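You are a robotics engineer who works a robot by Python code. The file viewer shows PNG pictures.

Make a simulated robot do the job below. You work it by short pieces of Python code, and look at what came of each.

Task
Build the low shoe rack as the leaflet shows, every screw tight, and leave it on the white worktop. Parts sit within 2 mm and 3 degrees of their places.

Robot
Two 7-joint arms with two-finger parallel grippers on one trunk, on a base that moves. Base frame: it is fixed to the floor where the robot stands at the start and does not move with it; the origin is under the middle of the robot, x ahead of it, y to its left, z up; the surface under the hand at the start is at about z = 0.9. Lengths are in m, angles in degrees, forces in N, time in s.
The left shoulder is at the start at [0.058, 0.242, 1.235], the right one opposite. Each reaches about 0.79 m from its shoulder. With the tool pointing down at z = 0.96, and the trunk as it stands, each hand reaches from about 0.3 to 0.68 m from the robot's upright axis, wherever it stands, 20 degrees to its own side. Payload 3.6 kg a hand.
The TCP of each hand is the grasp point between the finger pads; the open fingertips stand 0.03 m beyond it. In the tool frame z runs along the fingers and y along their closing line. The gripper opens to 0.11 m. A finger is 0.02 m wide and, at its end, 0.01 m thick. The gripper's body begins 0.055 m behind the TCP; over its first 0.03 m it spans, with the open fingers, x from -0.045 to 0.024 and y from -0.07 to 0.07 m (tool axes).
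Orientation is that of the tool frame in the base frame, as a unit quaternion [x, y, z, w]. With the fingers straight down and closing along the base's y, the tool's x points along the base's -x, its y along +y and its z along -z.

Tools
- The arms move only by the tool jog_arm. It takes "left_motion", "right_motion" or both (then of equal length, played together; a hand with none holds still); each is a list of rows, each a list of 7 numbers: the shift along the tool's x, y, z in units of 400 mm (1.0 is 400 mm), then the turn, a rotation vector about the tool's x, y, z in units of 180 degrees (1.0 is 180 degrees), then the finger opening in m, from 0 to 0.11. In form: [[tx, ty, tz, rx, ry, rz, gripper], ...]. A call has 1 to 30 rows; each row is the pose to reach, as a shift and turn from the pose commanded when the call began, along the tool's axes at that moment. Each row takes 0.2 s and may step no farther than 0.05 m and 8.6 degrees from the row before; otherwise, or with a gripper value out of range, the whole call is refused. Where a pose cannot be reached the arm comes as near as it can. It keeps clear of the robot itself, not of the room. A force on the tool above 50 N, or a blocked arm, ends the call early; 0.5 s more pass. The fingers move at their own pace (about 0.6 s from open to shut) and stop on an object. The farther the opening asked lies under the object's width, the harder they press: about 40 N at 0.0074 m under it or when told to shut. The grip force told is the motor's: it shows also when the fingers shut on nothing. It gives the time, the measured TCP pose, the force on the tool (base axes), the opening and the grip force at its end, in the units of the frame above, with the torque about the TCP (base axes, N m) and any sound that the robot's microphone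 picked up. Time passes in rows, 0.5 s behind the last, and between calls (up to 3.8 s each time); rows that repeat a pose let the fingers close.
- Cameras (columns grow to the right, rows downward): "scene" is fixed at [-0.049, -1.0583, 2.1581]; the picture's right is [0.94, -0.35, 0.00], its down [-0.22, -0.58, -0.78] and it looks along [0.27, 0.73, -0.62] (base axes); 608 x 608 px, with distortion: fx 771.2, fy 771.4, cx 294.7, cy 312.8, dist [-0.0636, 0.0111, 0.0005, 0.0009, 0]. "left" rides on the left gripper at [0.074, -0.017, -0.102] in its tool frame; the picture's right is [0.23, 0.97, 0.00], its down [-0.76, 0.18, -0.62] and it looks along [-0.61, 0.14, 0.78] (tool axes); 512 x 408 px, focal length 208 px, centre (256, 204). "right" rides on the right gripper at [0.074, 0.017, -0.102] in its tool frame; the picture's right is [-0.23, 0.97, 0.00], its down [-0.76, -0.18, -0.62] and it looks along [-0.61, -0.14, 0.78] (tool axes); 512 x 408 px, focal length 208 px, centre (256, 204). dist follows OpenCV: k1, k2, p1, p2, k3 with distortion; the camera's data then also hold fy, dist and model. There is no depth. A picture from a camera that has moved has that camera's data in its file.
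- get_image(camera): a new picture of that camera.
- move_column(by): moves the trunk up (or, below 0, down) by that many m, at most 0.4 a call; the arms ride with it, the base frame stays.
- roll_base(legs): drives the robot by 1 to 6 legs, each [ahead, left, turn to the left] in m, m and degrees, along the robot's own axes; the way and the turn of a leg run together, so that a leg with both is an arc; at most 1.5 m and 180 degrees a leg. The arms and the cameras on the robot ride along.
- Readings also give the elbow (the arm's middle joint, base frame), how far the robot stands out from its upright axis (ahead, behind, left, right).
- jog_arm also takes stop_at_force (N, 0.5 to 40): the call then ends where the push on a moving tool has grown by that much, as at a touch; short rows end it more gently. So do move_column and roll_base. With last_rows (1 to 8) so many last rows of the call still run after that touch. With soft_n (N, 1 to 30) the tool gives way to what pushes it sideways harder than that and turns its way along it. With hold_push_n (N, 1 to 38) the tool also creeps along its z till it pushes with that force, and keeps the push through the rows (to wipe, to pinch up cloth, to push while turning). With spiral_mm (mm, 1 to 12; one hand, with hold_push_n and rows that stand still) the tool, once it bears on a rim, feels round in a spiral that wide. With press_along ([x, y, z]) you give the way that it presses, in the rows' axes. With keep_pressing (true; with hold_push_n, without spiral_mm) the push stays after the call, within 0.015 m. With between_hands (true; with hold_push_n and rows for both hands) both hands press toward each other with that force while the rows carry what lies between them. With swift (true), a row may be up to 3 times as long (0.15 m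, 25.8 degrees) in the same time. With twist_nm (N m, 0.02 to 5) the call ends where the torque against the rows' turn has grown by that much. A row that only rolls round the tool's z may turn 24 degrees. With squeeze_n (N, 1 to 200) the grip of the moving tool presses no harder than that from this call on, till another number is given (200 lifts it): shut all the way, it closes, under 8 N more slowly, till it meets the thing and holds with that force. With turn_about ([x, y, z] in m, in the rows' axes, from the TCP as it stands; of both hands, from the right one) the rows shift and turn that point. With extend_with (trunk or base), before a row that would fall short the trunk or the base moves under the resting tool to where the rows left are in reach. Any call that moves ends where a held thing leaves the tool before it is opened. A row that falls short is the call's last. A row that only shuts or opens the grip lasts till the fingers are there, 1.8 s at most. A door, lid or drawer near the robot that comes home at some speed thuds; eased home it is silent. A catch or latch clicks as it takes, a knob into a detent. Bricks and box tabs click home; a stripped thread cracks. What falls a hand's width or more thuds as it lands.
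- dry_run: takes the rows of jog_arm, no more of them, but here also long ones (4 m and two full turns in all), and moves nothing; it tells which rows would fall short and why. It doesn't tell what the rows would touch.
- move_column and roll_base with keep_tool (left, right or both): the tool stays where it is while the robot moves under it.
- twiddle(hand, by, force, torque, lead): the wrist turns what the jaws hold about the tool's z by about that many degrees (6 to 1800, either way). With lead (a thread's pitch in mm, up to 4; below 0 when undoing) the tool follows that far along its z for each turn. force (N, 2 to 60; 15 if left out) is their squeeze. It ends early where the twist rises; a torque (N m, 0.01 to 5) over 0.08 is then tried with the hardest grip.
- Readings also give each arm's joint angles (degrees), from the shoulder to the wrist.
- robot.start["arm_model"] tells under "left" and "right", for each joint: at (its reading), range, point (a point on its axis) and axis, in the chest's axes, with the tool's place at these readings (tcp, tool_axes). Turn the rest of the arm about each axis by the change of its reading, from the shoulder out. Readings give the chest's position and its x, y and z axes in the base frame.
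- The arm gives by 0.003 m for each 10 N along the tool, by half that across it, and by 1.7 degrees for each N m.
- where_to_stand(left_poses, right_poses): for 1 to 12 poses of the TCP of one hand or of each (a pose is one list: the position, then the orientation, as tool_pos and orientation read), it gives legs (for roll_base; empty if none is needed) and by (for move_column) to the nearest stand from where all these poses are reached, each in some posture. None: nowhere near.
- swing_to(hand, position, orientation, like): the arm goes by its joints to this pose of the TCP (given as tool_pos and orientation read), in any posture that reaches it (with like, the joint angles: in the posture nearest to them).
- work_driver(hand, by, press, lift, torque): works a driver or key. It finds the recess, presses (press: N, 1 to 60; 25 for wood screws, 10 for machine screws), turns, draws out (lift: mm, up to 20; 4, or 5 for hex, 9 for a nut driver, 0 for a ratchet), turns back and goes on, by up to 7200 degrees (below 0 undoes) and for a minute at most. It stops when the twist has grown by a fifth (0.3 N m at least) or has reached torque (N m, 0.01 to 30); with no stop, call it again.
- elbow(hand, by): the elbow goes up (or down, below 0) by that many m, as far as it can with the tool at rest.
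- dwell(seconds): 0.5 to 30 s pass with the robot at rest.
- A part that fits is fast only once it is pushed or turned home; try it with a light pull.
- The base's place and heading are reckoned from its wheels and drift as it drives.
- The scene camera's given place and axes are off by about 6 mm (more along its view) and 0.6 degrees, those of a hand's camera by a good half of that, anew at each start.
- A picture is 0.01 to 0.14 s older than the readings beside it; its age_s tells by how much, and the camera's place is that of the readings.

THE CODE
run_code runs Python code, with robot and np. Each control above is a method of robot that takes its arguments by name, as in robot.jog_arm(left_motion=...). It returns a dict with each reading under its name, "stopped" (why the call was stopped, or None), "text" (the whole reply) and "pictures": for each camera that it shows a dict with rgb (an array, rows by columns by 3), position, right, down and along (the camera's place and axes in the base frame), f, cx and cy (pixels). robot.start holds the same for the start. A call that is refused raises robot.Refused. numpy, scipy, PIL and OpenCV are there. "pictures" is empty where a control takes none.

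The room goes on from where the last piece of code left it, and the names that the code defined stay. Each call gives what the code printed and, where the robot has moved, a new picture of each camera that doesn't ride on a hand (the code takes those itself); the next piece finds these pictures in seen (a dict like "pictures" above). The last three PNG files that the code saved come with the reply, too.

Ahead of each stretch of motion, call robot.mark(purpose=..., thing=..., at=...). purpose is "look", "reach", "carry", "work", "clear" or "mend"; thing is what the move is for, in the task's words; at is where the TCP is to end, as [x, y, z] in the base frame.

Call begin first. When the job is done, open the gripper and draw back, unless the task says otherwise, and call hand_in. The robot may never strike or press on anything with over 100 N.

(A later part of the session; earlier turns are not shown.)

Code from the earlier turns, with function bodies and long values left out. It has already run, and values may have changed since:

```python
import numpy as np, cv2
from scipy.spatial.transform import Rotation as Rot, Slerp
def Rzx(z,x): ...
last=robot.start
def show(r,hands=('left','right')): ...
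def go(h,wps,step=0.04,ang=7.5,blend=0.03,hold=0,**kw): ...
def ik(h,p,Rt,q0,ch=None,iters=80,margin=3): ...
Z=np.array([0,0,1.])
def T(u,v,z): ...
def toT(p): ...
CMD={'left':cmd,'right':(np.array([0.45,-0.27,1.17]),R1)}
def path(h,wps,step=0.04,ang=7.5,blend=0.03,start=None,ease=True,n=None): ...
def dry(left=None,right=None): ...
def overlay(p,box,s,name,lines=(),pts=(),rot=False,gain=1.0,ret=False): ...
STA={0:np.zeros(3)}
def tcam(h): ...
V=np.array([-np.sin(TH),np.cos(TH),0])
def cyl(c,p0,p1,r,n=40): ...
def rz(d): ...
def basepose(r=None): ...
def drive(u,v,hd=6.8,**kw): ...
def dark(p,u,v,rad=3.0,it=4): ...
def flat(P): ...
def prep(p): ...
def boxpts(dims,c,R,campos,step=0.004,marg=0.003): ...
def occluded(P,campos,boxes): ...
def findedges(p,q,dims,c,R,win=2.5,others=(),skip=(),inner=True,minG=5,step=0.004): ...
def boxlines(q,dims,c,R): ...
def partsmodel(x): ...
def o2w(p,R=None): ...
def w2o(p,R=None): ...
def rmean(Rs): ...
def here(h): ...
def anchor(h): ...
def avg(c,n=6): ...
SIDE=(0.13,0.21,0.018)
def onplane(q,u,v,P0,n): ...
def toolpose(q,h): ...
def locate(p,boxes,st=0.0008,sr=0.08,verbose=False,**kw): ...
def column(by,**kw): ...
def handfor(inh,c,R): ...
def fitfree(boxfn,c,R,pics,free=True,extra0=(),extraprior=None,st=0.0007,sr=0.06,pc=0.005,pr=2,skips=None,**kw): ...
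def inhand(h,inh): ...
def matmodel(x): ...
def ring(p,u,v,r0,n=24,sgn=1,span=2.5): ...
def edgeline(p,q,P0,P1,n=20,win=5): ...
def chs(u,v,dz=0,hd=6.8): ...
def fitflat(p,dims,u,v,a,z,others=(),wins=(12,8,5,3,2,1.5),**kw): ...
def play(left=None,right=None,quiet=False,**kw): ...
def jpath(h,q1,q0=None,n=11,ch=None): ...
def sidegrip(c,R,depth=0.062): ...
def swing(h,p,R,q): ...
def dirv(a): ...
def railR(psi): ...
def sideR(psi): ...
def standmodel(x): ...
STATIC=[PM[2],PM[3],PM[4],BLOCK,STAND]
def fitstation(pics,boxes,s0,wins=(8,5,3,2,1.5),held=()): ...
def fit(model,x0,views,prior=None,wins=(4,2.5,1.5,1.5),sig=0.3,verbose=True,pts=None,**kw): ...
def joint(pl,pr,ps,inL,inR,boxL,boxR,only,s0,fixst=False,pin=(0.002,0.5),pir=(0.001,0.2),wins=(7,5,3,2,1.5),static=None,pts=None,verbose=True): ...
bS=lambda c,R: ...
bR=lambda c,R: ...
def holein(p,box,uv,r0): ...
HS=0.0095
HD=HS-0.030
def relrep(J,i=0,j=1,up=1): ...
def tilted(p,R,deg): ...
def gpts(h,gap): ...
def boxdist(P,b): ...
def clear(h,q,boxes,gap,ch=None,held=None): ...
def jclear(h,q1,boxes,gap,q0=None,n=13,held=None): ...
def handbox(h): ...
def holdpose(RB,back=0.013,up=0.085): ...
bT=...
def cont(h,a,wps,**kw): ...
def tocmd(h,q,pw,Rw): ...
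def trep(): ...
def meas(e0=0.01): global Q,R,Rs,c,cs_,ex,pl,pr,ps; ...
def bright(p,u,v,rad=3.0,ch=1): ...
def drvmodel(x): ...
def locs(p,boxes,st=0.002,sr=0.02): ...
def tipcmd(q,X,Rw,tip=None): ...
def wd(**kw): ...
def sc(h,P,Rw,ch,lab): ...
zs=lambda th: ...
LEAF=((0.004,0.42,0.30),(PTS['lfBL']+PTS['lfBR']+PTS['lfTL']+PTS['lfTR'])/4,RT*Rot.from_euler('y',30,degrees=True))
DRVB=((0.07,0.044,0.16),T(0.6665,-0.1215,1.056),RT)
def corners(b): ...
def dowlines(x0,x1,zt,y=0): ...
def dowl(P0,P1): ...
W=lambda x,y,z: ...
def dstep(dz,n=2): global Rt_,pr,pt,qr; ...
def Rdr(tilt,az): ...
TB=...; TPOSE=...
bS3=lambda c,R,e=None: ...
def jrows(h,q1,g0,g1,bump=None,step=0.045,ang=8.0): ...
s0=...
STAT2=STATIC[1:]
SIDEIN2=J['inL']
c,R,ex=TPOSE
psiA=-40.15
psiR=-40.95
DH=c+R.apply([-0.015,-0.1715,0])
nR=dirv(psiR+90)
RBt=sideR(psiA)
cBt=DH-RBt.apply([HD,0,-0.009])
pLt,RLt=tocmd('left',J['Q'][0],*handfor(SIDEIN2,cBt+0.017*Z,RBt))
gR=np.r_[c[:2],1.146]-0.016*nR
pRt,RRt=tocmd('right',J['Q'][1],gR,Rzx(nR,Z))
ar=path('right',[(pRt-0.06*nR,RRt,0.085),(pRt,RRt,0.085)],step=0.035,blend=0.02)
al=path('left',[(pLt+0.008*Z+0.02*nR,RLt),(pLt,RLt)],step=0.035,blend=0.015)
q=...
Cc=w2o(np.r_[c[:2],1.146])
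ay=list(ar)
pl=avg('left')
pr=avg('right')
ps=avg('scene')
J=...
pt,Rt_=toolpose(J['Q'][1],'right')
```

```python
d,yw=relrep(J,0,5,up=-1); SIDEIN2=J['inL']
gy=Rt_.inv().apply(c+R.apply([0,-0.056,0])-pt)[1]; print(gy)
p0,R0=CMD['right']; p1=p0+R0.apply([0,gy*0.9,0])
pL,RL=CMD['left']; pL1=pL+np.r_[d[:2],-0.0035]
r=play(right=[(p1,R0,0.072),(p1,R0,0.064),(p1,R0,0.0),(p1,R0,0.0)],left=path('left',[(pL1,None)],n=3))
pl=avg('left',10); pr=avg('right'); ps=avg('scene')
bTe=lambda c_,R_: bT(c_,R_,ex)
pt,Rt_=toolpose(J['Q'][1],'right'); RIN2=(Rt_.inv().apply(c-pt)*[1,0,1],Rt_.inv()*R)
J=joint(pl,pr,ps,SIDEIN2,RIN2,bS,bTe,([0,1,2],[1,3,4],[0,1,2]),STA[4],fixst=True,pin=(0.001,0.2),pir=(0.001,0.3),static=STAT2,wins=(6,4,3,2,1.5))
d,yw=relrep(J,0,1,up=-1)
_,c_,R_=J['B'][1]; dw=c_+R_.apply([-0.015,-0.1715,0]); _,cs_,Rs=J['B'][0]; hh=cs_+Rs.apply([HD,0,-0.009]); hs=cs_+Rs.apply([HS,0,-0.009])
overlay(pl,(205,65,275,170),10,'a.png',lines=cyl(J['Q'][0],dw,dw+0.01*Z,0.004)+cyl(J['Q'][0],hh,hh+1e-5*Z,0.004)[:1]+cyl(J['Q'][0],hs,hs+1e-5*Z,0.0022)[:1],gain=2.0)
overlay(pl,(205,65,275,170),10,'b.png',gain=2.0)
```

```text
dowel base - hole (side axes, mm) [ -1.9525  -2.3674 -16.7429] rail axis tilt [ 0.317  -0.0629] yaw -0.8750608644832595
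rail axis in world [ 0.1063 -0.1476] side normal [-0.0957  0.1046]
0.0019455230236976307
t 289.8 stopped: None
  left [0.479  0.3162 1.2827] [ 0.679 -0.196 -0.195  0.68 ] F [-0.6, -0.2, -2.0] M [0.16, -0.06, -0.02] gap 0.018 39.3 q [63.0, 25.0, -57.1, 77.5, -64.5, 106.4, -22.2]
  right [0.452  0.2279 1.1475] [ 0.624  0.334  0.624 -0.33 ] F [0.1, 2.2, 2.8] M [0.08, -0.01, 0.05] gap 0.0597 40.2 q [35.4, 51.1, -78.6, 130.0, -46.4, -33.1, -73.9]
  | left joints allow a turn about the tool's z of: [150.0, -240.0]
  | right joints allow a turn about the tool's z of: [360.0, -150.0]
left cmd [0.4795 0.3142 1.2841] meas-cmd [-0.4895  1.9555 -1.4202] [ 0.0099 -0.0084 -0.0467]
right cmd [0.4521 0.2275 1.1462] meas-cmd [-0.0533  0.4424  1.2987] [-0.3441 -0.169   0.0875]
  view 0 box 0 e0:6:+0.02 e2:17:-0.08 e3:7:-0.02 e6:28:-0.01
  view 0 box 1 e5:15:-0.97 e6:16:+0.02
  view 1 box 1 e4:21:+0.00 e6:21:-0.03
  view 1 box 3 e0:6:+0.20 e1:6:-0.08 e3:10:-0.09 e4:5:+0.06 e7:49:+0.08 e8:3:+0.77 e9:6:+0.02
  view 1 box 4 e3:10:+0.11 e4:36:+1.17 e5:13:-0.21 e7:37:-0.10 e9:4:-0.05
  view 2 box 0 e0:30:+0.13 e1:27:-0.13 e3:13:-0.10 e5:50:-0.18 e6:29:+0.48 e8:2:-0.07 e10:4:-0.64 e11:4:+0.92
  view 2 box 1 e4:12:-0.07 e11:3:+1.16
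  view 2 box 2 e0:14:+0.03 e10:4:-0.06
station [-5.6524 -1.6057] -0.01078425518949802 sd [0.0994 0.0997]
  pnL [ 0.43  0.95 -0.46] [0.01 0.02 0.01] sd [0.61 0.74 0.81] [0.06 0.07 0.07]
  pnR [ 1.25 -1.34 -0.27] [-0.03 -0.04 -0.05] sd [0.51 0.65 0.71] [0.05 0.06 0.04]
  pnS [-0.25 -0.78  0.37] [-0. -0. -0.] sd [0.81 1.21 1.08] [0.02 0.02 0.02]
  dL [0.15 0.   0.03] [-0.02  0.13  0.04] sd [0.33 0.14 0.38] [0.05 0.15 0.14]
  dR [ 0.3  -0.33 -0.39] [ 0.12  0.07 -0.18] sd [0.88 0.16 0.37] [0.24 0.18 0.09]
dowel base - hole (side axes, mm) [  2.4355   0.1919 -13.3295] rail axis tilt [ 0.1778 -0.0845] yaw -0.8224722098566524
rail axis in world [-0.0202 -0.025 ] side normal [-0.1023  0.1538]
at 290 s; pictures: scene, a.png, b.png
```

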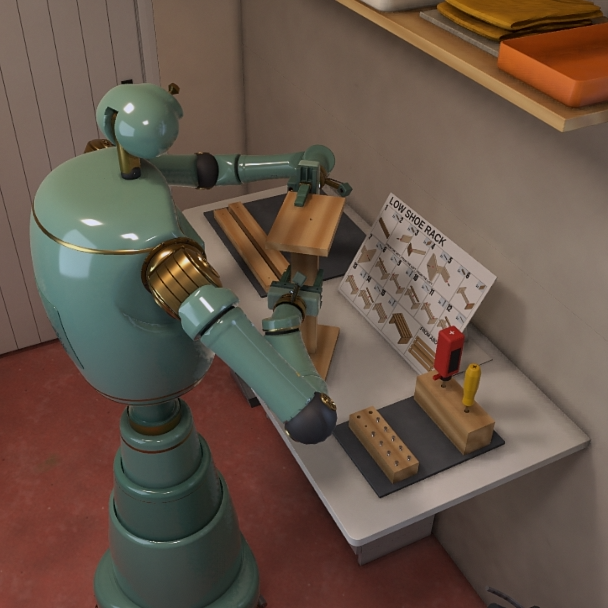

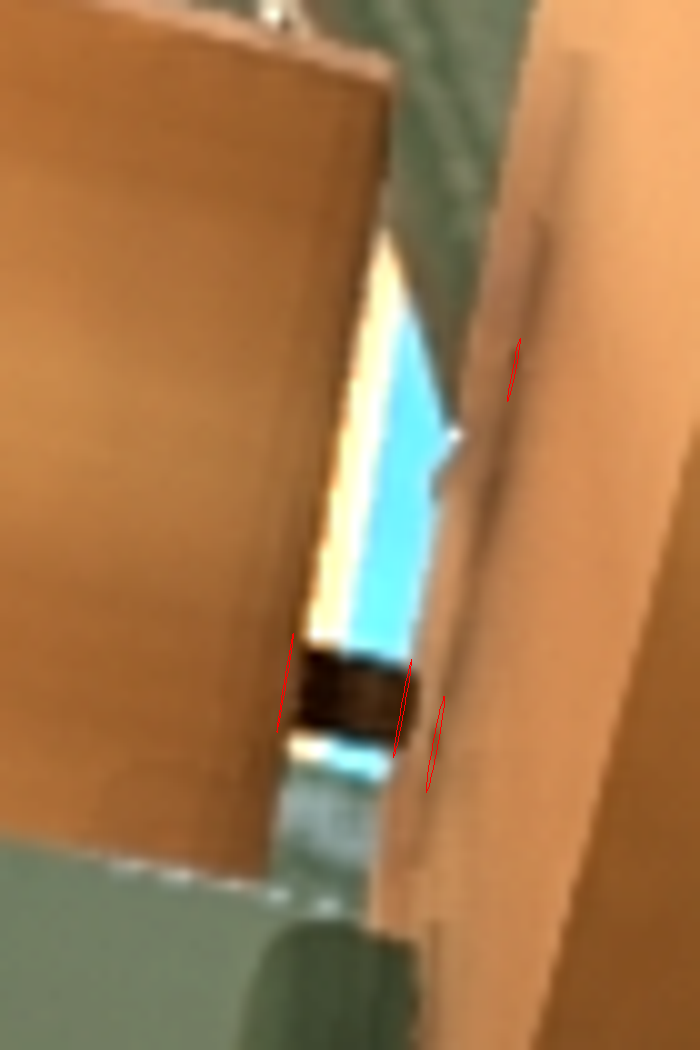

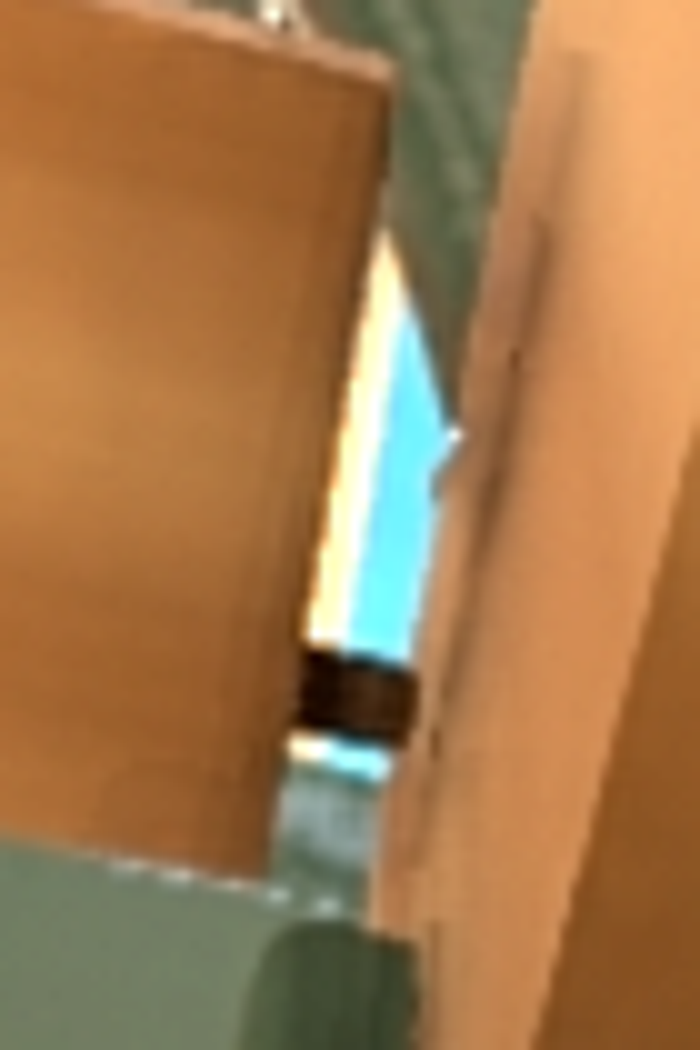

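```python
def alignB():
    global pl,pr,ps,J,SIDEIN2,RIN2,d,yw
    pl=avg('left',10); pr=avg('right'); ps=avg('scene')
    J=joint(pl,pr,ps,SIDEIN2,RIN2,bS,bTe,([0,1,2],[1,3,4],[0,1,2]),STA[4],fixst=True,pin=(0.0006,0.15),pir=(0.0006,0.2),static=STAT2,wins=(6,4,3,2,1.5))
    d,yw=relrep(J,0,1,up=-1)
    _,c_,R_=J['B'][1]; dw=c_+R_.apply([-0.015,-0.1715,0]); _,cs_,Rs=J['B'][0]; hh=cs_+Rs.apply([HD,0,-0.009]); hs=cs_+Rs.apply([HS,0,-0.009])
    overlay(pl,(205,65,275,170),10,'a.png',lines=cyl(J['Q'][0],dw,dw+0.01*Z,0.004)+cyl(J['Q'][0],hh,hh+1e-5*Z,0.004)[:1]+cyl(J['Q'][0],hs,hs+1e-5*Z,0.0022)[:1],gain=2.0)
SIDEIN2=J['inL']; RIN2=J['inR']
pL,RL=CMD['left']; r=go('left',[(pL+np.r_[0.85*d[:2],-0.001],None)]); show(last,['right'])
alignB()
```

```text
t 290.2 stopped: None
  left [0.4805 0.3159 1.2827] [ 0.679 -0.196 -0.195  0.68 ] F [1.0, 0.5, -2.5] M [0.21, -0.03, -0.02] gap 0.018 40.3 q [63.2, 24.6, -57.3, 76.6, -64.7, 106.9, -22.8]
  | left joints allow a turn about the tool's z of: [150.0, -240.0]
left cmd [0.4813 0.3132 1.2831] meas-cmd [-0.8366  2.677  -0.4202] [ 0.0099 -0.0084 -0.0467]
t 290.2 stopped: None
  right [0.4521 0.2279 1.1475] [ 0.625  0.334  0.624 -0.33 ] F [-0.9, 1.9, 1.4] M [0.02, -0.03, 0.0] gap 0.0597 40.2 q [35.4, 51.1, -78.7, 130.0, -46.4, -33.1, -73.9]
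  | left joints allow a turn about the tool's z of: [150.0, -240.0]
  view 0 box 0 e0:5:+0.02 e2:17:-0.11 e3:7:-0.02 e6:28:+0.01
  view 0 box 1 e5:16:-0.29 e6:14:+0.16
  view 1 box 1 e4:19:+0.03 e6:21:-0.01
  view 1 box 3 e0:6:+0.14 e1:6:-0.12 e3:10:-0.07 e4:5:+0.06 e7:49:+0.08 e8:3:+0.84 e9:6:+0.03
  view 1 box 4 e3:10:+0.16 e4:35:+1.16 e5:13:-0.20 e7:37:-0.12 e9:4:-0.06
  view 2 box 0 e0:30:+0.20 e1:28:-0.03 e3:15:-0.16 e5:50:-0.16 e6:36:+0.37 e8:2:+0.12 e10:3:-0.54 e11:4:+1.13
  view 2 box 1 e4:12:+0.13 e11:3:+1.18
  view 2 box 2 e0:14:-0.00 e10:4:-0.03
station [-5.6501 -1.6018] -0.010803494824086319 sd [0.0994 0.0997]
  pnL [0.86 1.42 0.02] [-0.01  0.01  0.  ] sd [0.52 0.64 0.75] [0.06 0.06 0.07]
  pnR [ 1.06 -1.42 -0.25] [-0.03 -0.04 -0.06] sd [0.5  0.61 0.69] [0.05 0.06 0.04]
  pnS [-0.19 -1.01  0.01] [-0. -0. -0.] sd [0.8  1.19 1.06] [0.02 0.02 0.02]
  dL [-0.1   0.   -0.01] [-0.01  0.05 -0.01] sd [0.29 0.13 0.34] [0.05 0.12 0.12]
  dR [-0.01  0.05 -0.11] [ 0.02 -0.05 -0.03] sd [0.56 0.15 0.29] [0.18 0.13 0.08]
dowel base - hole (side axes, mm) [  0.3274  -1.485  -11.5144] rail axis tilt [0.1394 0.0198] yaw -0.7956155891201577
rail axis in world [-0.0023  0.0204] side normal [-0.1219  0.0947]
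at 290 s; pictures: scene, a.png
```

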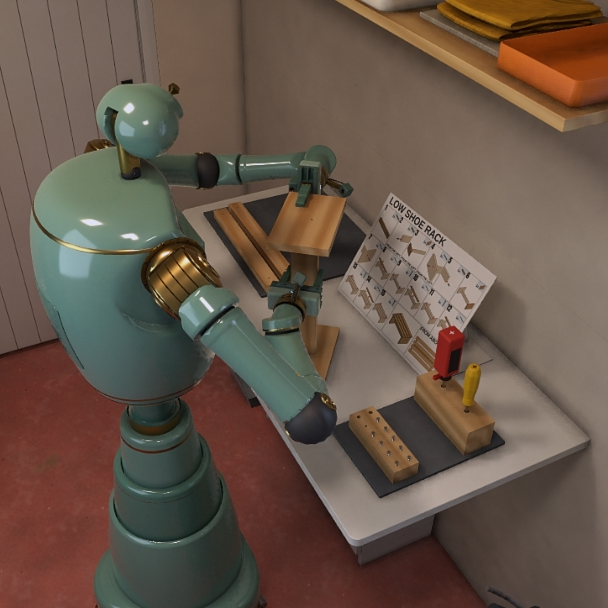

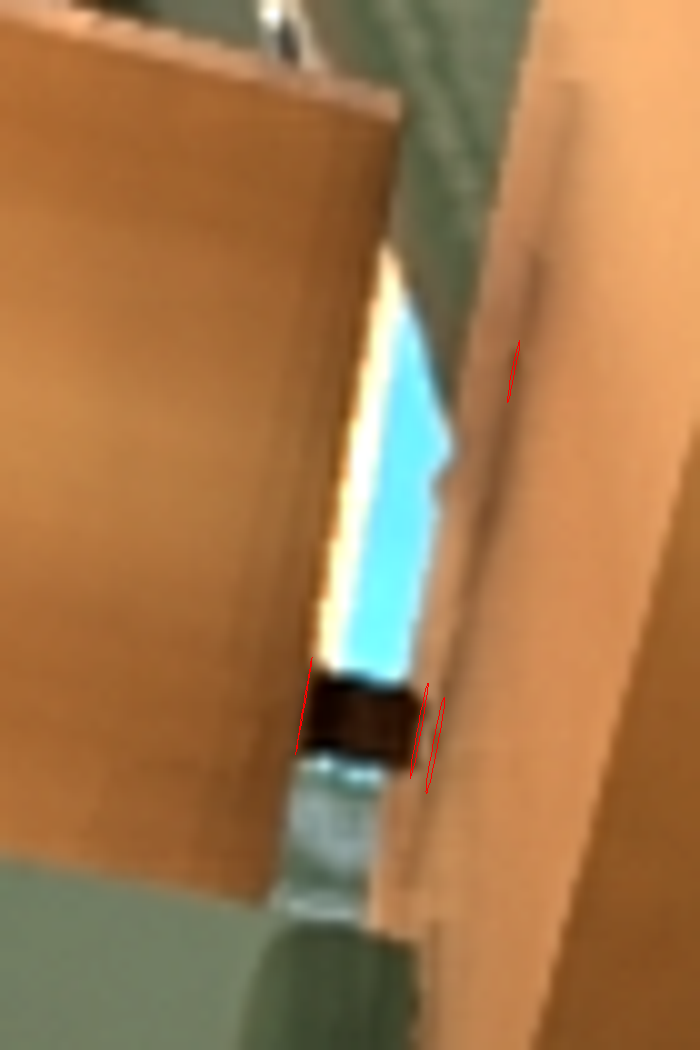

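```python
pL,RL=CMD['left']; pB0=pL+np.r_[0.8*d[:2],0]; gap0=-d[2]-0.010; RB0_=RL
def pressB(s,F):
    Fh=max(F,0)
    return (pB0-(gap0+s+0.00017*Fh)*Z,RB0_*Rot.from_rotvec([np.radians(0.126*Fh),0,0]),0.0)
robot.mark(purpose='work',thing='second side (press it onto the dowel)',at=[float(x) for x in pB0-0.0115*Z])
a=[(pB0,RL,0.0)]+[pressB(s,2.2*s*1000) for s in (0.0,0.0015,0.003,0.0045)]
r=play(left=a); show(last,['right'])
alignB()
```

```text
t 291.5 stopped: None
  left [0.4796 0.3129 1.2767] [ 0.68  -0.197 -0.194  0.679] F [-0.3, 0.3, 4.7] M [-0.25, 0.23, 0.01] gap 0.018 39.3 q [62.8, 24.5, -57.7, 76.6, -65.0, 106.7, -23.5]
  | left joints allow a turn about the tool's z of: [150.0, -240.0]
left cmd [0.4809 0.3121 1.2754] meas-cmd [-1.3281  0.8279  1.2764] [-0.936   0.4536 -0.0498]
t 291.5 stopped: None
  right [0.452  0.2277 1.1474] [ 0.624  0.333  0.625 -0.33 ] F [0.0, -0.2, 1.8] M [-0.05, 0.04, 0.08] gap 0.0597 40.3 q [35.3, 51.2, -78.6, 130.0, -46.7, -33.1, -73.7]
  | left joints allow a turn about the tool's z of: [150.0, -240.0]
  view 0 box 0 e0:9:+0.17 e2:17:-0.16 e3:7:+0.02 e4:1:-0.43 e6:28:+0.00
  view 0 box 1 e1:3:+0.22 e5:17:-0.20 e6:15:+0.12 e10:4:+0.11
  view 1 box 1 e4:19:+0.01 e6:22:+0.01
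  view 1 box 3 e0:6:+0.28 e1:6:-0.15 e3:10:-0.17 e4:5:+0.10 e7:50:+0.05 e8:3:+0.87 e9:6:-0.01
  view 1 box 4 e3:10:+0.21 e4:36:+1.12 e5:12:-0.27 e7:38:-0.16 e9:6:+0.18
  view 2 box 0 e0:31:+0.37 e1:29:+0.12 e3:15:-0.07 e5:47:-0.12 e6:33:+0.40 e10:3:-0.53 e11:3:+1.09
  view 2 box 1 e2:2:+1.29 e4:12:+0.18 e11:1:+0.15
  view 2 box 2 e0:14:-0.10 e10:4:-0.02
station [-5.6494 -1.6071] -0.010967326605118887 sd [0.0994 0.0997]
  pnL [ 0.82  1.23 -1.27] [ 0.   -0.    0.01] sd [0.53 0.66 0.64] [0.06 0.06 0.07]
  pnR [ 1.16 -1.77  0.68] [-0.07 -0.03 -0.06] sd [0.5  0.62 0.61] [0.05 0.06 0.04]
  pnS [ 0.05 -0.87 -0.46] [-0. -0. -0.] sd [0.81 1.19 1.01] [0.02 0.02 0.02]
  dL [-0.19 -0.04 -0.07] [0.   0.02 0.02] sd [0.31 0.13 0.34] [0.05 0.12 0.11]
  dR [ 0.53  0.04 -0.39] [ 0.   -0.22 -0.02] sd [0.53 0.14 0.27] [0.18 0.12 0.07]
dowel base - hole (side axes, mm) [ 0.7278  0.4837 -3.6162] rail axis tilt [0.3882 0.321 ] yaw -0.8635298186305191
rail axis in world [0.0888 0.1537] side normal [-0.4149  0.1564]
at 292 s; pictures: scene, a.png
```

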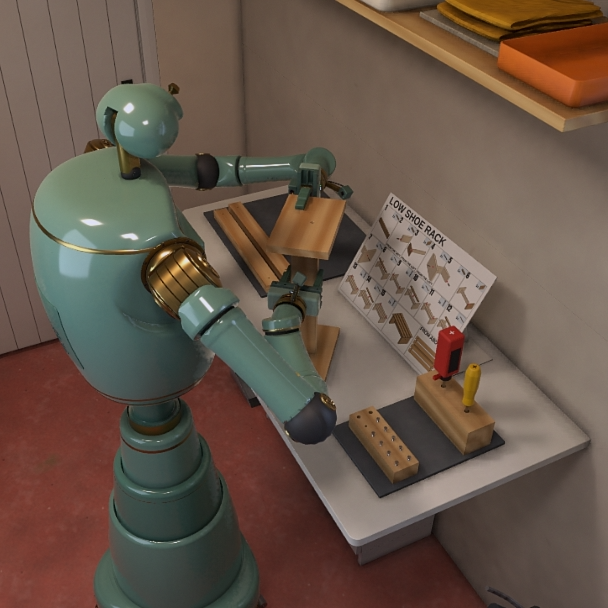

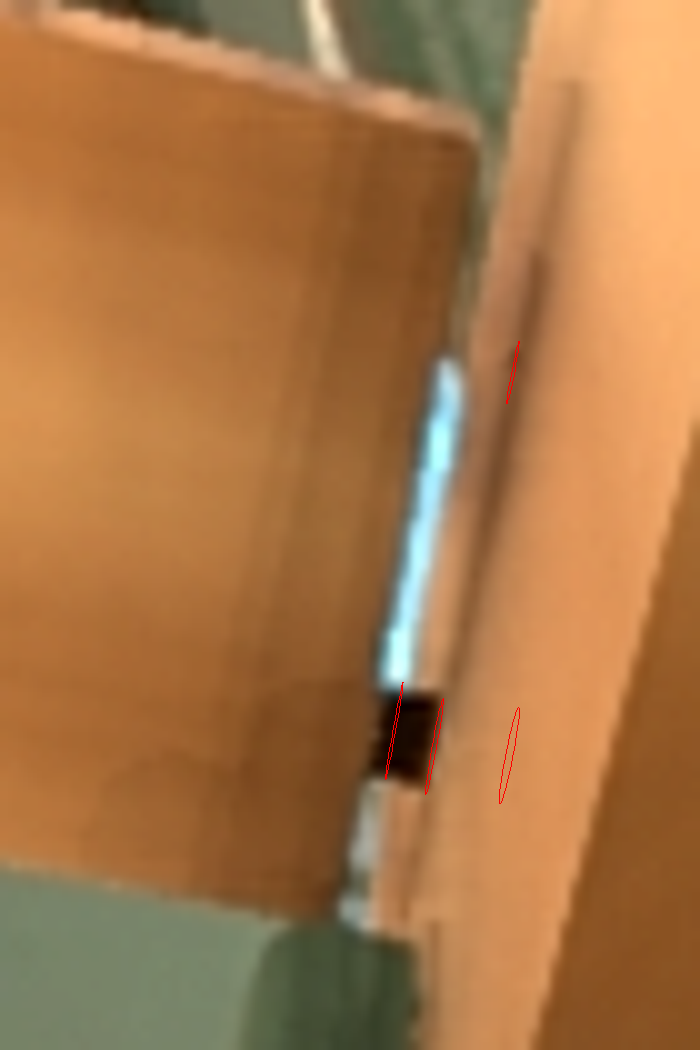

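```python
a=[pressB(s,F) for s,F in ((0.006,12),(0.0075,15),(0.009,18),(0.0102,22),(0.011,26))]
r=play(left=a); show(last,['right'])
alignB()
```

```text
t 292.9 stopped: None
  left [0.4802 0.3143 1.272 ] [ 0.68  -0.199 -0.194  0.679] F [-0.9, -0.7, 14.4] M [-0.91, 0.77, -0.07] gap 0.018 40.0 q [62.7, 24.4, -58.1, 76.0, -65.3, 107.2, -24.3]
  | left joints allow a turn about the tool's z of: [150.0, -240.0]
left cmd [0.4809 0.3121 1.2662] meas-cmd [-0.7281  2.2279  5.8134] [-2.6971  1.379  -0.2152]
t 292.9 stopped: None
  right [0.452  0.2278 1.1474] [ 0.624  0.334  0.624 -0.331] F [1.2, 0.8, 1.6] M [0.01, 0.03, -0.02] gap 0.0597 40.2 q [35.4, 51.1, -78.6, 129.9, -46.5, -33.0, -73.8]
  | left joints allow a turn about the tool's z of: [150.0, -240.0]
  view 0 box 0 e0:2:-0.02 e2:17:-0.09 e3:8:+0.04 e6:28:+0.00
  view 0 box 1 e1:14:-0.08 e5:17:-0.36 e6:17:+0.13 e7:3:+0.05 e10:4:-0.59
  view 1 box 1 e4:19:+0.03 e6:21:-0.04
  view 1 box 3 e0:6:+0.16 e1:6:-0.13 e3:10:-0.23 e4:5:+0.08 e7:50:+0.08 e8:3:+0.83 e9:6:-0.00
  view 1 box 4 e3:10:+0.13 e4:35:+1.14 e5:13:-0.21 e7:38:-0.14 e9:5:-0.03
  view 2 box 0 e0:30:+0.13 e1:28:-0.03 e3:14:-0.11 e5:46:-0.14 e6:14:+0.08 e8:1:+0.40 e10:3:-0.58 e11:3:+1.27
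  view 2 box 1 e2:1:+0.47 e4:10:+0.22 e11:3:+1.13
  view 2 box 2 e0:15:-0.02 e10:4:-0.02
station [-5.6472 -1.6056] -0.011028456533458035 sd [0.0994 0.0997]
  pnL [ 1.18  1.13 -0.44] [0.01 0.   0.  ] sd [0.54 0.67 0.64] [0.06 0.06 0.07]
  pnR [ 1.02 -1.51 -0.04] [-0.04 -0.05 -0.06] sd [0.51 0.61 0.61] [0.05 0.06 0.04]
  pnS [ 0.09 -0.73  0.  ] [-0. -0. -0.] sd [0.81 1.17 1.01] [0.02 0.02 0.02]
  dL [-0.04  0.13  0.13] [-0.09  0.02  0.01] sd [0.31 0.14 0.33] [0.05 0.12 0.12]
  dR [ 0.16  0.06 -0.09] [ 0.03 -0.06 -0.04] sd [0.53 0.14 0.27] [0.17 0.12 0.07]
dowel base - hole (side axes, mm) [ 0.3933  0.1816 -1.422 ] rail axis tilt [0.2261 0.083 ] yaw -0.5858114286697585
rail axis in world [-0.044   0.0296] side normal [-0.2703  0.1119]
at 293 s; pictures: scene, a.png
```

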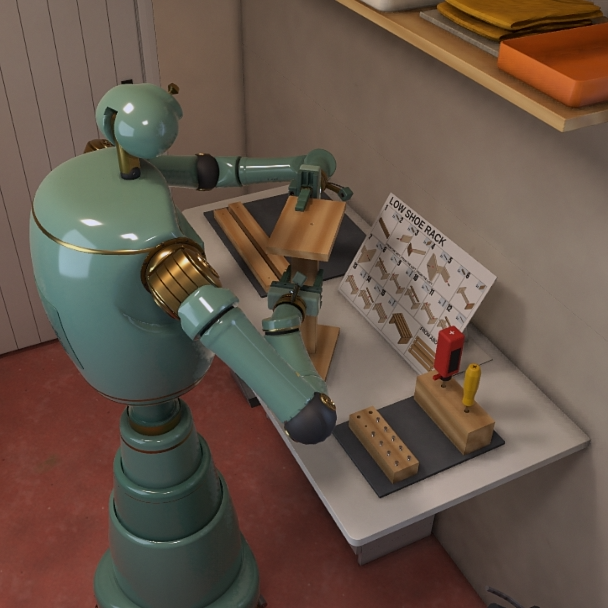

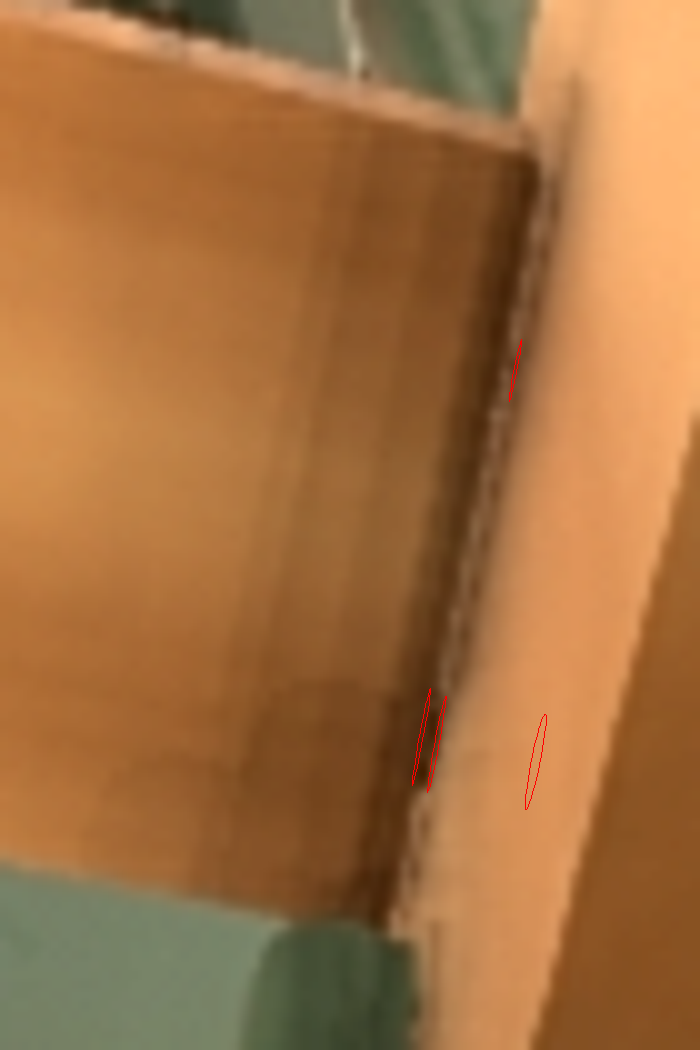

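```python
a=[pressB(s,F) for s,F in ((0.012,30),(0.0127,34),(0.0132,38))]
r=play(left=a); show(last,['right'])
alignB()
```

```text
t 293.8 stopped: None
  left [0.479  0.3141 1.2712] [ 0.682 -0.199 -0.194  0.677] F [0.3, 0.4, 24.2] M [-1.49, 1.18, 0.11] gap 0.0177 39.8 q [62.8, 24.4, -58.3, 75.9, -65.4, 107.3, -24.5]
  | left joints allow a turn about the tool's z of: [150.0, -240.0]
left cmd [0.4809 0.3121 1.2619] meas-cmd [-1.9281  2.0279  9.2534] [-3.6657  2.0944 -0.2174]
t 293.8 stopped: None
  right [0.4518 0.2277 1.1474] [ 0.624  0.334  0.624 -0.331] F [1.8, -1.1, 1.8] M [-0.22, 0.13, 0.18] gap 0.0597 39.6 q [35.3, 51.1, -78.6, 129.8, -46.6, -33.0, -73.7]
  | left joints allow a turn about the tool's z of: [150.0, -240.0]
  view 0 box 0 e0:2:-0.02 e2:16:-0.06 e3:7:+0.01 e6:28:-0.02
  view 0 box 1 e1:15:-0.07 e5:17:-0.28 e6:18:+0.12 e10:4:-1.20
  view 1 box 1 e4:20:+0.03 e6:22:-0.01
  view 1 box 3 e0:6:+0.27 e1:6:-0.19 e3:10:-0.16 e4:5:+0.10 e7:50:+0.06 e8:3:+0.92 e9:6:+0.05
  view 1 box 4 e3:10:+0.24 e4:35:+1.13 e5:14:-0.24 e7:38:-0.16 e9:6:+0.09
  view 2 box 0 e0:31:+0.22 e1:26:+0.02 e3:15:-0.17 e5:46:-0.19 e6:19:+0.36 e8:2:+0.56 e10:3:-0.52 e11:3:+1.11
  view 2 box 1 e2:2:-0.80 e4:8:+0.14 e11:3:+1.15
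  view 2 box 2 e0:15:-0.02 e10:4:-0.03
station [-5.6433 -1.6049] -0.01118795806362162 sd [0.0994 0.0997]
  pnL [ 1.65  0.96 -0.39] [0.   0.02 0.01] sd [0.54 0.67 0.64] [0.06 0.06 0.07]
  pnR [ 0.94 -1.26 -0.01] [-0.04 -0.05 -0.07] sd [0.51 0.63 0.61] [0.05 0.06 0.04]
  pnS [-0.09 -0.79 -0.01] [-0. -0. -0.] sd [0.81 1.18 1.01] [0.02 0.02 0.02]
  dL [-0.17  0.28  0.11] [-0.21 -0.05 -0.05] sd [0.31 0.13 0.32] [0.05 0.12 0.11]
  dR [ 0.14  0.06 -0.17] [ 0.03 -0.1  -0.05] sd [0.53 0.14 0.27] [0.18 0.12 0.07]
dowel base - hole (side axes, mm) [ 0.5508  0.1579 -0.0724] rail axis tilt [0.1983 0.2333] yaw -0.6462884611594681
rail axis in world [-0.0579  0.0398] side normal [-0.3599 -0.0108]
at 294 s; pictures: scene, a.png
```

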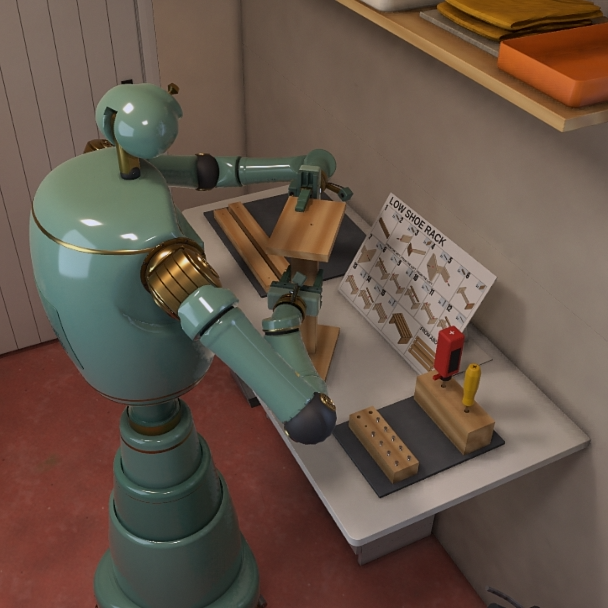

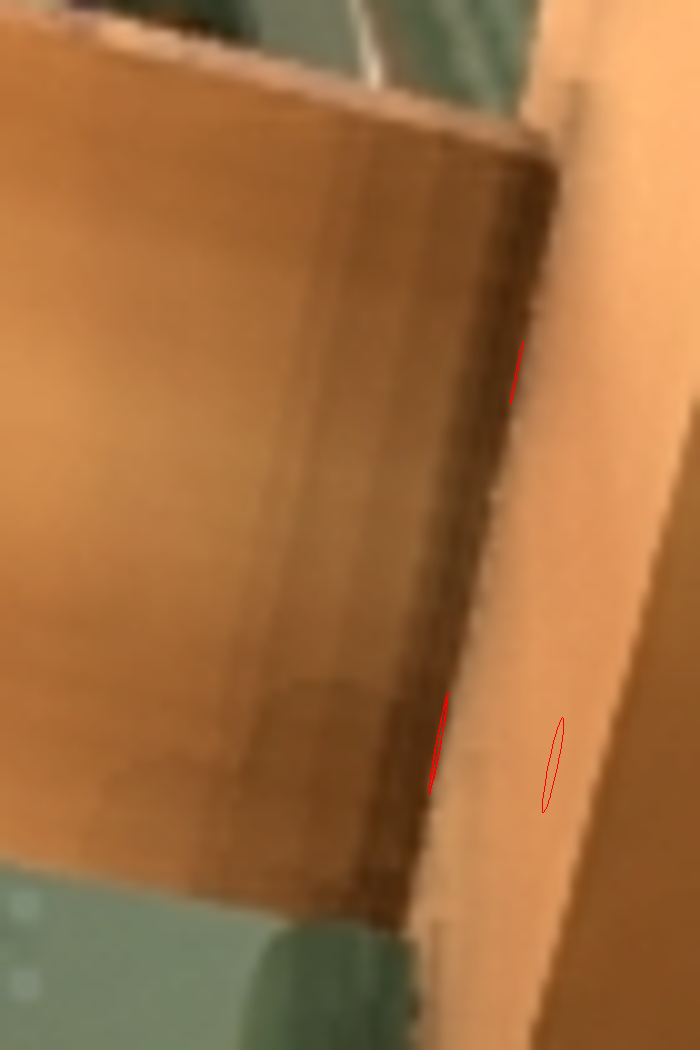

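```python
exB=np.array([np.radians(0.65)])
def bH(c,R,e=None):
    e=(ex[0],exB[0]) if e is None else e
    B_=bT(c,R,[e[0]]); Rs=R*Rot.from_matrix(np.array([[1,0,0],[0,0,-1],[0,1,0.]]))*Rot.from_rotvec([0,0,e[1]])
    dow=c+R.apply([-0.015,-0.1715,0]); return B_+[(SIDE,dow-Rs.apply([HD,0,-0.009]),Rs)]
_,c,R=J['B'][1]; RIN2=J['inR']; print(toT(bH(c,R)[2][1]),toT(J['B'][0][1]),np.degrees((bH(c,R)[2][2]*J['B'][0][2].inv()).as_rotvec()))
_,cs_,Rs=J['B'][0]; xs=Rs.apply([1,0,0]); ys=Rs.apply([0,1,0])
pN,RN,_=pressB(0.0112,0); print('neutral',pN,here('left')[0])
TH=103.0; psiH=psiR+TH; tH=dirv(psiH); cH=T(0.468,0.184,c[2])
al=[(pN,RN,0.0),(pN,RN,0.056),(pN,RN,0.056)]
pD,RD_=w2o(np.r_[cH[:2],1.072]+0.080*tH,Rzx(-tH,Z))
sl=Slerp([0,1],Rot.concatenate([RN,RD_]))
al=cont('left',al,[(pN-0.064*xs+0.035*ys,None,0.056)],n=3)
al=cont('left',al,[(pN-0.064*xs+0.035*ys-0.075*Z,sl(0.1),0.05),(pD+0.03*Z+0.02*V,sl(0.8),0.044),(pD,RD_,0.044)],n=17)
p0,R0=CMD['right']; Cc=w2o(np.r_[c[:2],p0[2]]); sh=cH-c
ar=[(p0,R0,0.0)]*7+[(p0+0.004*Z,R0,0.0)]
ths=np.r_[3,np.linspace(10,TH-9,12),TH-3,TH]
for th in ths: ar.append((Cc+rz(th).apply(p0-Cc)+sh*th/TH+(0.005 if th<TH-1 else 0.002)*Z,rz(th)*R0,0.0))
ar.append((ar[-1][0]-0.002*Z,ar[-1][1],0.0))
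print(len(al),len(ar)); d=dry(left=al,right=ar)
ql=last['left_joint angles']; q=last['right_joint angles']
for i in range(len(ar)):
    p_,R_,g=al[min(i,len(al)-1)]; p2,R2,_=ar[i]
    ql,e=ik('left',p_,R_,ql); q,e2=ik('right',p2,R2,q); pw,Rw=o2w(p2,R2); B_=bH(pw+Rw.apply(RIN2[0]),Rw*RIN2[1])
    hb=[((0.07,0.14,0.16),pw+Rw.apply([-0.01,0,-0.135]),Rw),((0.02,0.10,0.085),pw+Rw.apply([0,0,-0.0125]),Rw)]
    print(i,np.round(ql),round(e,4),np.round(clear('left',ql,B_+hb+[LEAF],g),3),np.round(q),round(e2,4),np.round(clear('right',q,[LEAF,DRVB],0.06),3))
```

```text
[0.4852 0.1797 1.2706] [0.4846 0.1799 1.2707] [-0.0861  0.2939  0.0039]
neutral [0.4809 0.3121 1.2704] [0.4796 0.314  1.2711]
23 24
every row is in reach
0 [ 63.  24. -58.  75. -65. 107. -25.] 0.0001 [ 0.031  0.283 -0.008  0.142  0.107  0.173] [ 35.  51. -78. 129. -47. -33. -73.] 0.0001 [0.258 0.23 ]
1 [ 63.  24. -58.  75. -65. 107. -25.] 0.0001 [0.03  0.283 0.018 0.127 0.08  0.173] [ 35.  51. -78. 129. -47. -33. -73.] 0.0001 [0.258 0.23 ]
2 [ 63.  24. -58.  75. -65. 107. -25.] 0.0001 [0.03  0.283 0.018 0.127 0.08  0.173] [ 35.  51. -78. 129. -47. -33. -73.] 0.0001 [0.258 0.23 ]
3 [ 62.  27. -58.  78. -65. 108. -25.] 0.0 [0.04  0.284 0.018 0.135 0.084 0.181] [ 35.  51. -78. 129. -47. -33. -73.] 0.0001 [0.258 0.23 ]
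4 [ 60.  33. -56.  83. -64. 109. -26.] 0.0 [0.066 0.286 0.019 0.151 0.094 0.2  ] [ 35.  51. -78. 129. -47. -33. -73.] 0.0001 [0.258 0.23 ]
5 [ 59.  36. -56.  85. -63. 110. -26.] 0.0 [0.08  0.288 0.025 0.158 0.101 0.21 ] [ 35.  51. -78. 129. -47. -33. -73.] 0.0001 [0.258 0.23 ]
6 [ 57.  36. -57.  84. -65. 111. -31.] 0.0 [0.08  0.272 0.018 0.153 0.089 0.202] [ 35.  51. -78. 129. -47. -33. -73.] 0.0001 [0.258 0.23 ]
7 [ 55.  35. -58.  82. -67. 112. -39.] 0.0 [0.078 0.237 0.022 0.147 0.07  0.189] [ 36.  51. -78. 130. -46. -33. -73.] 0.0002 [0.26 0.23]
8 [ 54.  34. -59.  79. -69. 112. -46.] 0.0 [0.077 0.213 0.03  0.15  0.067 0.179] [ 36.  52. -78. 129. -49. -28. -71.] 0.0001 [0.26  0.223]
9 [ 53.  33. -59.  78. -70. 112. -53.] 0.0 [0.077 0.197 0.039 0.156 0.071 0.173] [ 34.  53. -72. 126. -64. -14. -63.] 0.0001 [0.258 0.21 ]
10 [ 52.  32. -59.  77. -71. 112. -59.] 0.0 [0.077 0.188 0.049 0.158 0.073 0.168] [ 16.  45. -46. 122. -76.  15. -70.] 0.0002 [0.248 0.193]
11 [ 51.  31. -58.  76. -72. 111. -66.] 0.0 [0.076 0.178 0.06  0.157 0.072 0.163] [ 16.  43. -41. 118. -70.  30. -82.] 0.0 [0.238 0.167]
12 [ 51.  31. -58.  75. -73. 110. -72.] 0.0 [0.071 0.167 0.07  0.152 0.068 0.158] [ 19.  41. -40. 113. -67.  43. -90.] 0.0001 [0.229 0.141]
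13 [ 50.  30. -58.  74. -74. 110. -78.] 0.0 [0.064 0.155 0.08  0.145 0.061 0.153] [ 24.  40. -42. 107. -66.  54. -96.] 0.0 [0.222 0.116]
14 [ 49.  29. -58.  72. -75. 109. -85.] 0.0 [0.055 0.144 0.084 0.135 0.053 0.148] [  29.   38.  -44.  102.  -65.   65. -102.] 0.0 [0.209 0.093]
15 [ 48.  28. -57.  71. -75. 109. -91.] 0.0 [0.047 0.141 0.088 0.123 0.045 0.143] [  34.   36.  -47.   95.  -66.   76. -108.] 0.0 [0.197 0.075]
16 [ 48.  27. -57.  69. -76. 108. -98.] 0.0 [0.042 0.143 0.094 0.11  0.039 0.138] [  39.   34.  -51.   89.  -67.   86. -114.] 0.0 [0.178 0.063]
17 [  47.   25.  -57.   67.  -76.  108. -105.] 0.0 [0.039 0.146 0.106 0.096 0.036 0.132] [  45.   31.  -55.   82.  -69.   97. -120.] 0.0001 [0.158 0.06 ]
18 [  47.   24.  -57.   65.  -77.  108. -112.] 0.0 [0.036 0.146 0.121 0.081 0.038 0.127] [  50.   27.  -60.   75.  -72.  108. -128.] 0.0001 [0.139 0.06 ]
19 [  46.   23.  -57.   64.  -77.  107. -119.] 0.0 [0.034 0.144 0.136 0.067 0.044 0.121] [  55.   24.  -65.   67.  -75.  119. -137.] 0.0001 [0.122 0.067]
20 [  45.   22.  -57.   62.  -77.  107. -126.] 0.0 [0.03  0.137 0.14  0.055 0.047 0.115] [  60.   19.  -72.   59.  -80.  131. -148.] 0.0 [0.107 0.076]
21 [  45.   20.  -56.   59.  -78.  107. -133.] 0.0 [0.026 0.128 0.143 0.045 0.055 0.11 ] [  64.   15.  -79.   53.  -84.  142. -160.] 0.0001 [0.097 0.089]
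22 [  44.   19.  -56.   58.  -78.  107. -137.] 0.0 [0.024 0.126 0.142 0.039 0.056 0.107] [  66.   13.  -84.   49.  -87.  149. -168.] 0.0001 [0.092 0.096]
23 [  44.   19.  -56.   58.  -78.  107. -137.] 0.0 [0.024 0.128 0.141 0.038 0.054 0.107] [  66.   13.  -84.   48.  -88.  149. -169.] 0.0001 [0.091 0.096]
at 294 s; pictures: scene
```

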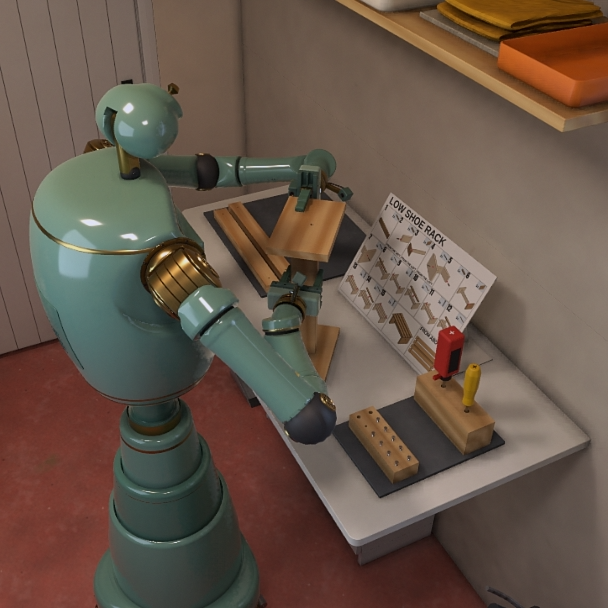

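```python
TH=95.0; psiH=psiR+TH; tH=dirv(psiH); cH=T(0.466,0.182,c[2])
al=[(pN,RN,0.0),(pN,RN,0.056),(pN,RN,0.056)]
pD,RD_=w2o(np.r_[cH[:2],1.074]+0.076*tH,Rzx(-tH,Z))
sl=Slerp([0,1],Rot.concatenate([RN,RD_]))
al=cont('left',al,[(pN-0.066*xs+0.035*ys,None,0.056)],n=3)
al=cont('left',al,[(pN-0.068*xs+0.035*ys-0.075*Z,sl(0.1),0.05),(pD+0.03*Z+0.025*V,sl(0.8),0.044),(pD,RD_,0.044)],n=17)
p0,R0=CMD['right']; Cc=w2o(np.r_[c[:2],p0[2]]); sh=cH-c
ar=[(p0,R0,0.0)]*7+[(p0+0.004*Z,R0,0.0)]
ths=np.r_[3,np.linspace(10,TH-9,11),TH-3,TH]
for th in ths: ar.append((Cc+rz(th).apply(p0-Cc)+sh*th/TH+(0.005 if th<TH-1 else 0.002)*Z,rz(th)*R0,0.0))
ar.append((ar[-1][0]-0.002*Z,ar[-1][1],0.0))
zr=ar[-1][1].apply([0,0,1])
out=[(ar[-1][0]-0.02*zr,ar[-1][1],0.09),(ar[-1][0]-0.035*zr,rz(-4)*ar[-1][1],0.09)]
print(len(al),len(ar)); d=dry(left=al,right=ar+out)
ql=last['left_joint angles']; q=last['right_joint angles']; mn=[]
for i in range(len(ar)):
    p_,R_,g=al[min(i,len(al)-1)]; p2,R2,_=ar[i]
    ql,e=ik('left',p_,R_,ql); q,e2=ik('right',p2,R2,q); pw,Rw=o2w(p2,R2); B_=bH(pw+Rw.apply(RIN2[0]),Rw*RIN2[1])
    hb=[((0.07,0.14,0.16),pw+Rw.apply([-0.01,0,-0.135]),Rw),((0.02,0.10,0.085),pw+Rw.apply([0,0,-0.0125]),Rw)]
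    if i>0: mn.append(np.r_[clear('left',ql,B_+hb+[LEAF],g),clear('right',q,[LEAF,DRVB],0.06),-e,-e2])
print(np.round(np.min(mn,0),3),np.round(ql),np.round(q))
for p2,R2,g in out: q,e2=ik('right',p2,R2,q); print(np.round(q),e2)
```

```text
23 23
every row is in reach
[ 0.021  0.128  0.018  0.036  0.032  0.08   0.105  0.06  -0.    -0.   ] [  52.   13.  -64.   45.  -82.  120. -149.] [  60.   19.  -73.   59.  -81.  133. -150.]
[  63.   18.  -76.   52.  -83.  140. -158.] 3.710951596082158e-05
[  62.   19.  -74.   51.  -82.  137. -156.] 3.8951287757815494e-05
at 294 s; pictures: scene
```

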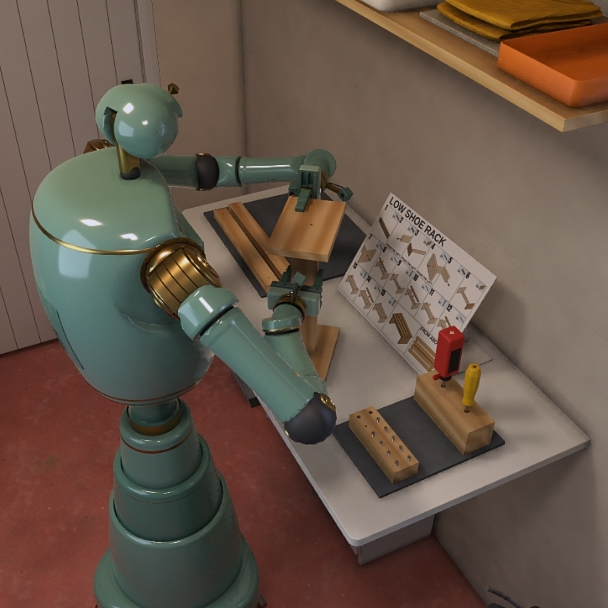

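```python
robot.mark(purpose='clear',thing='second side',at=[float(x) for x in al[7][0]])
r=play(left=al[:8])
if r['stopped'] is None and abs(r['left_finger_gap']-0.052)<0.008 and np.linalg.norm(r['left_wrist_force'])<2.5:
    robot.mark(purpose='carry',thing='rail with both sides (turn it to the left hand)',at=[float(x) for x in ar[-1][0]])
    r=play(left=al[8:],right=ar[7:])
pl=avg('left'); pr=avg('right'); ps=avg('scene')
c,R=inhand('right',RIN2)
c,R,eH,Q=fitfree(bH,c,R,[(pl,[0,1,2]),(pr,[0,1,2]),(ps,[0,1,2])],extra0=[ex[0],exB[0]],extraprior=[0.005,0.01],wins=(6,4,3,2,1.5),st=0.001)
def hrep():
    B_=bH(c,R,eH); print('H',toT(c),'axis',np.degrees(toT(R.apply([0,-1,0]))[:2]),'yaws',[round(np.degrees(np.arctan2(*toT(b[2].apply([1,0,0]))[1::-1])),2) for b in B_])
hrep()
overlay(pl,(0,0,512,408),2,'l.png',lines=[l for b in bH(c,R,eH) for l in boxlines(Q[0],*b)])
pt,Rt_=toolpose(Q[0],'left'); print('rail in left tool',Rt_.inv().apply(c-pt)*1000)
```

```text
t 296.1 stopped: None
  left [0.4412 0.3789 1.22  ] [ 0.669 -0.229 -0.158  0.689] F [0.5, -0.1, 0.9] M [0.0, 0.02, -0.01] gap 0.0524 0.2 q [54.3, 35.8, -57.5, 83.1, -66.9, 111.8, -38.8]
  | left joints allow a turn about the tool's z of: [130.0, -260.0]
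left cmd [0.444  0.3782 1.2215] meas-cmd [-2.7735  0.6799 -1.4984] [-0.0509  0.0297  0.0898]
t 299.8 stopped: None
  left [0.4833 0.3058 1.074 ] [-0.359  0.61  -0.358 -0.609] F [-0.6, 0.5, -0.4] M [0.0, 0.03, -0.01] gap 0.0441 0.1 q [51.3, 13.5, -63.7, 46.6, -81.3, 119.3, -147.5]
  right [0.4599 0.2298 1.1481] [ 0.177  0.686  0.179 -0.682] F [-1.8, -0.4, -1.7] M [-0.05, -0.23, 0.0] gap 0.0597 40.2 q [59.5, 19.4, -72.2, 60.5, -80.4, 131.7, -148.6]
  | left joints allow a turn about the tool's z of: [20.0, -320.0]
  | right joints allow a turn about the tool's z of: [350.0, -20.0]
left cmd [0.4838 0.304  1.074 ] meas-cmd [-0.5061  1.8404  0.    ] [ 0.1109 -0.0288  0.0666]
right cmd [0.4605 0.2292 1.1462] meas-cmd [-0.5678  0.6287  1.8987] [ 0.0974 -0.4106 -0.1165]
  view 0 box 0 e4:43:+0.00 e6:38:+0.29 e7:34:-0.23
  view 0 box 1 e2:7:-0.02 e4:27:+0.06
  view 1 box 0 e4:3:+0.04 e6:19:-0.07
  view 2 box 0 e2:9:+0.36 e4:28:-0.05 e5:13:-0.35 e6:9:-0.20 e9:4:-0.04
  view 2 box 1 e0:26:+0.06 e4:45:+0.02 e5:49:-0.46 e8:4:+0.03
  view 2 box 2 e3:5:-0.06 e4:35:-0.08 e5:52:-0.14 e7:52:+0.02 e8:4:+0.03 e9:4:-0.51 e10:4:+0.78
 shift(uvz) [ 0.961  -0.7526 -1.1682] rot [0.1085 0.1317 0.2482] extra [-0.0119  0.0074] sd [0.72 0.75 1.14] [0.11 0.08 0.21]
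   pn [-0.78  0.09  0.21] [ 0.003  0.025 -0.004]
   pn [ 1.26  0.13 -0.  ] [-0.003 -0.003 -0.003]
   pn [-2.09 -0.77 -0.65] [-0.007  0.003  0.008]
H [0.465  0.1809 1.0893] axis [0.0648 0.0949] yaws [np.float64(54.52), np.float64(55.2), np.float64(54.94)]
rail in left tool [15.0759 -1.0383 78.8971]
at 300 s; pictures: scene, l.png
```

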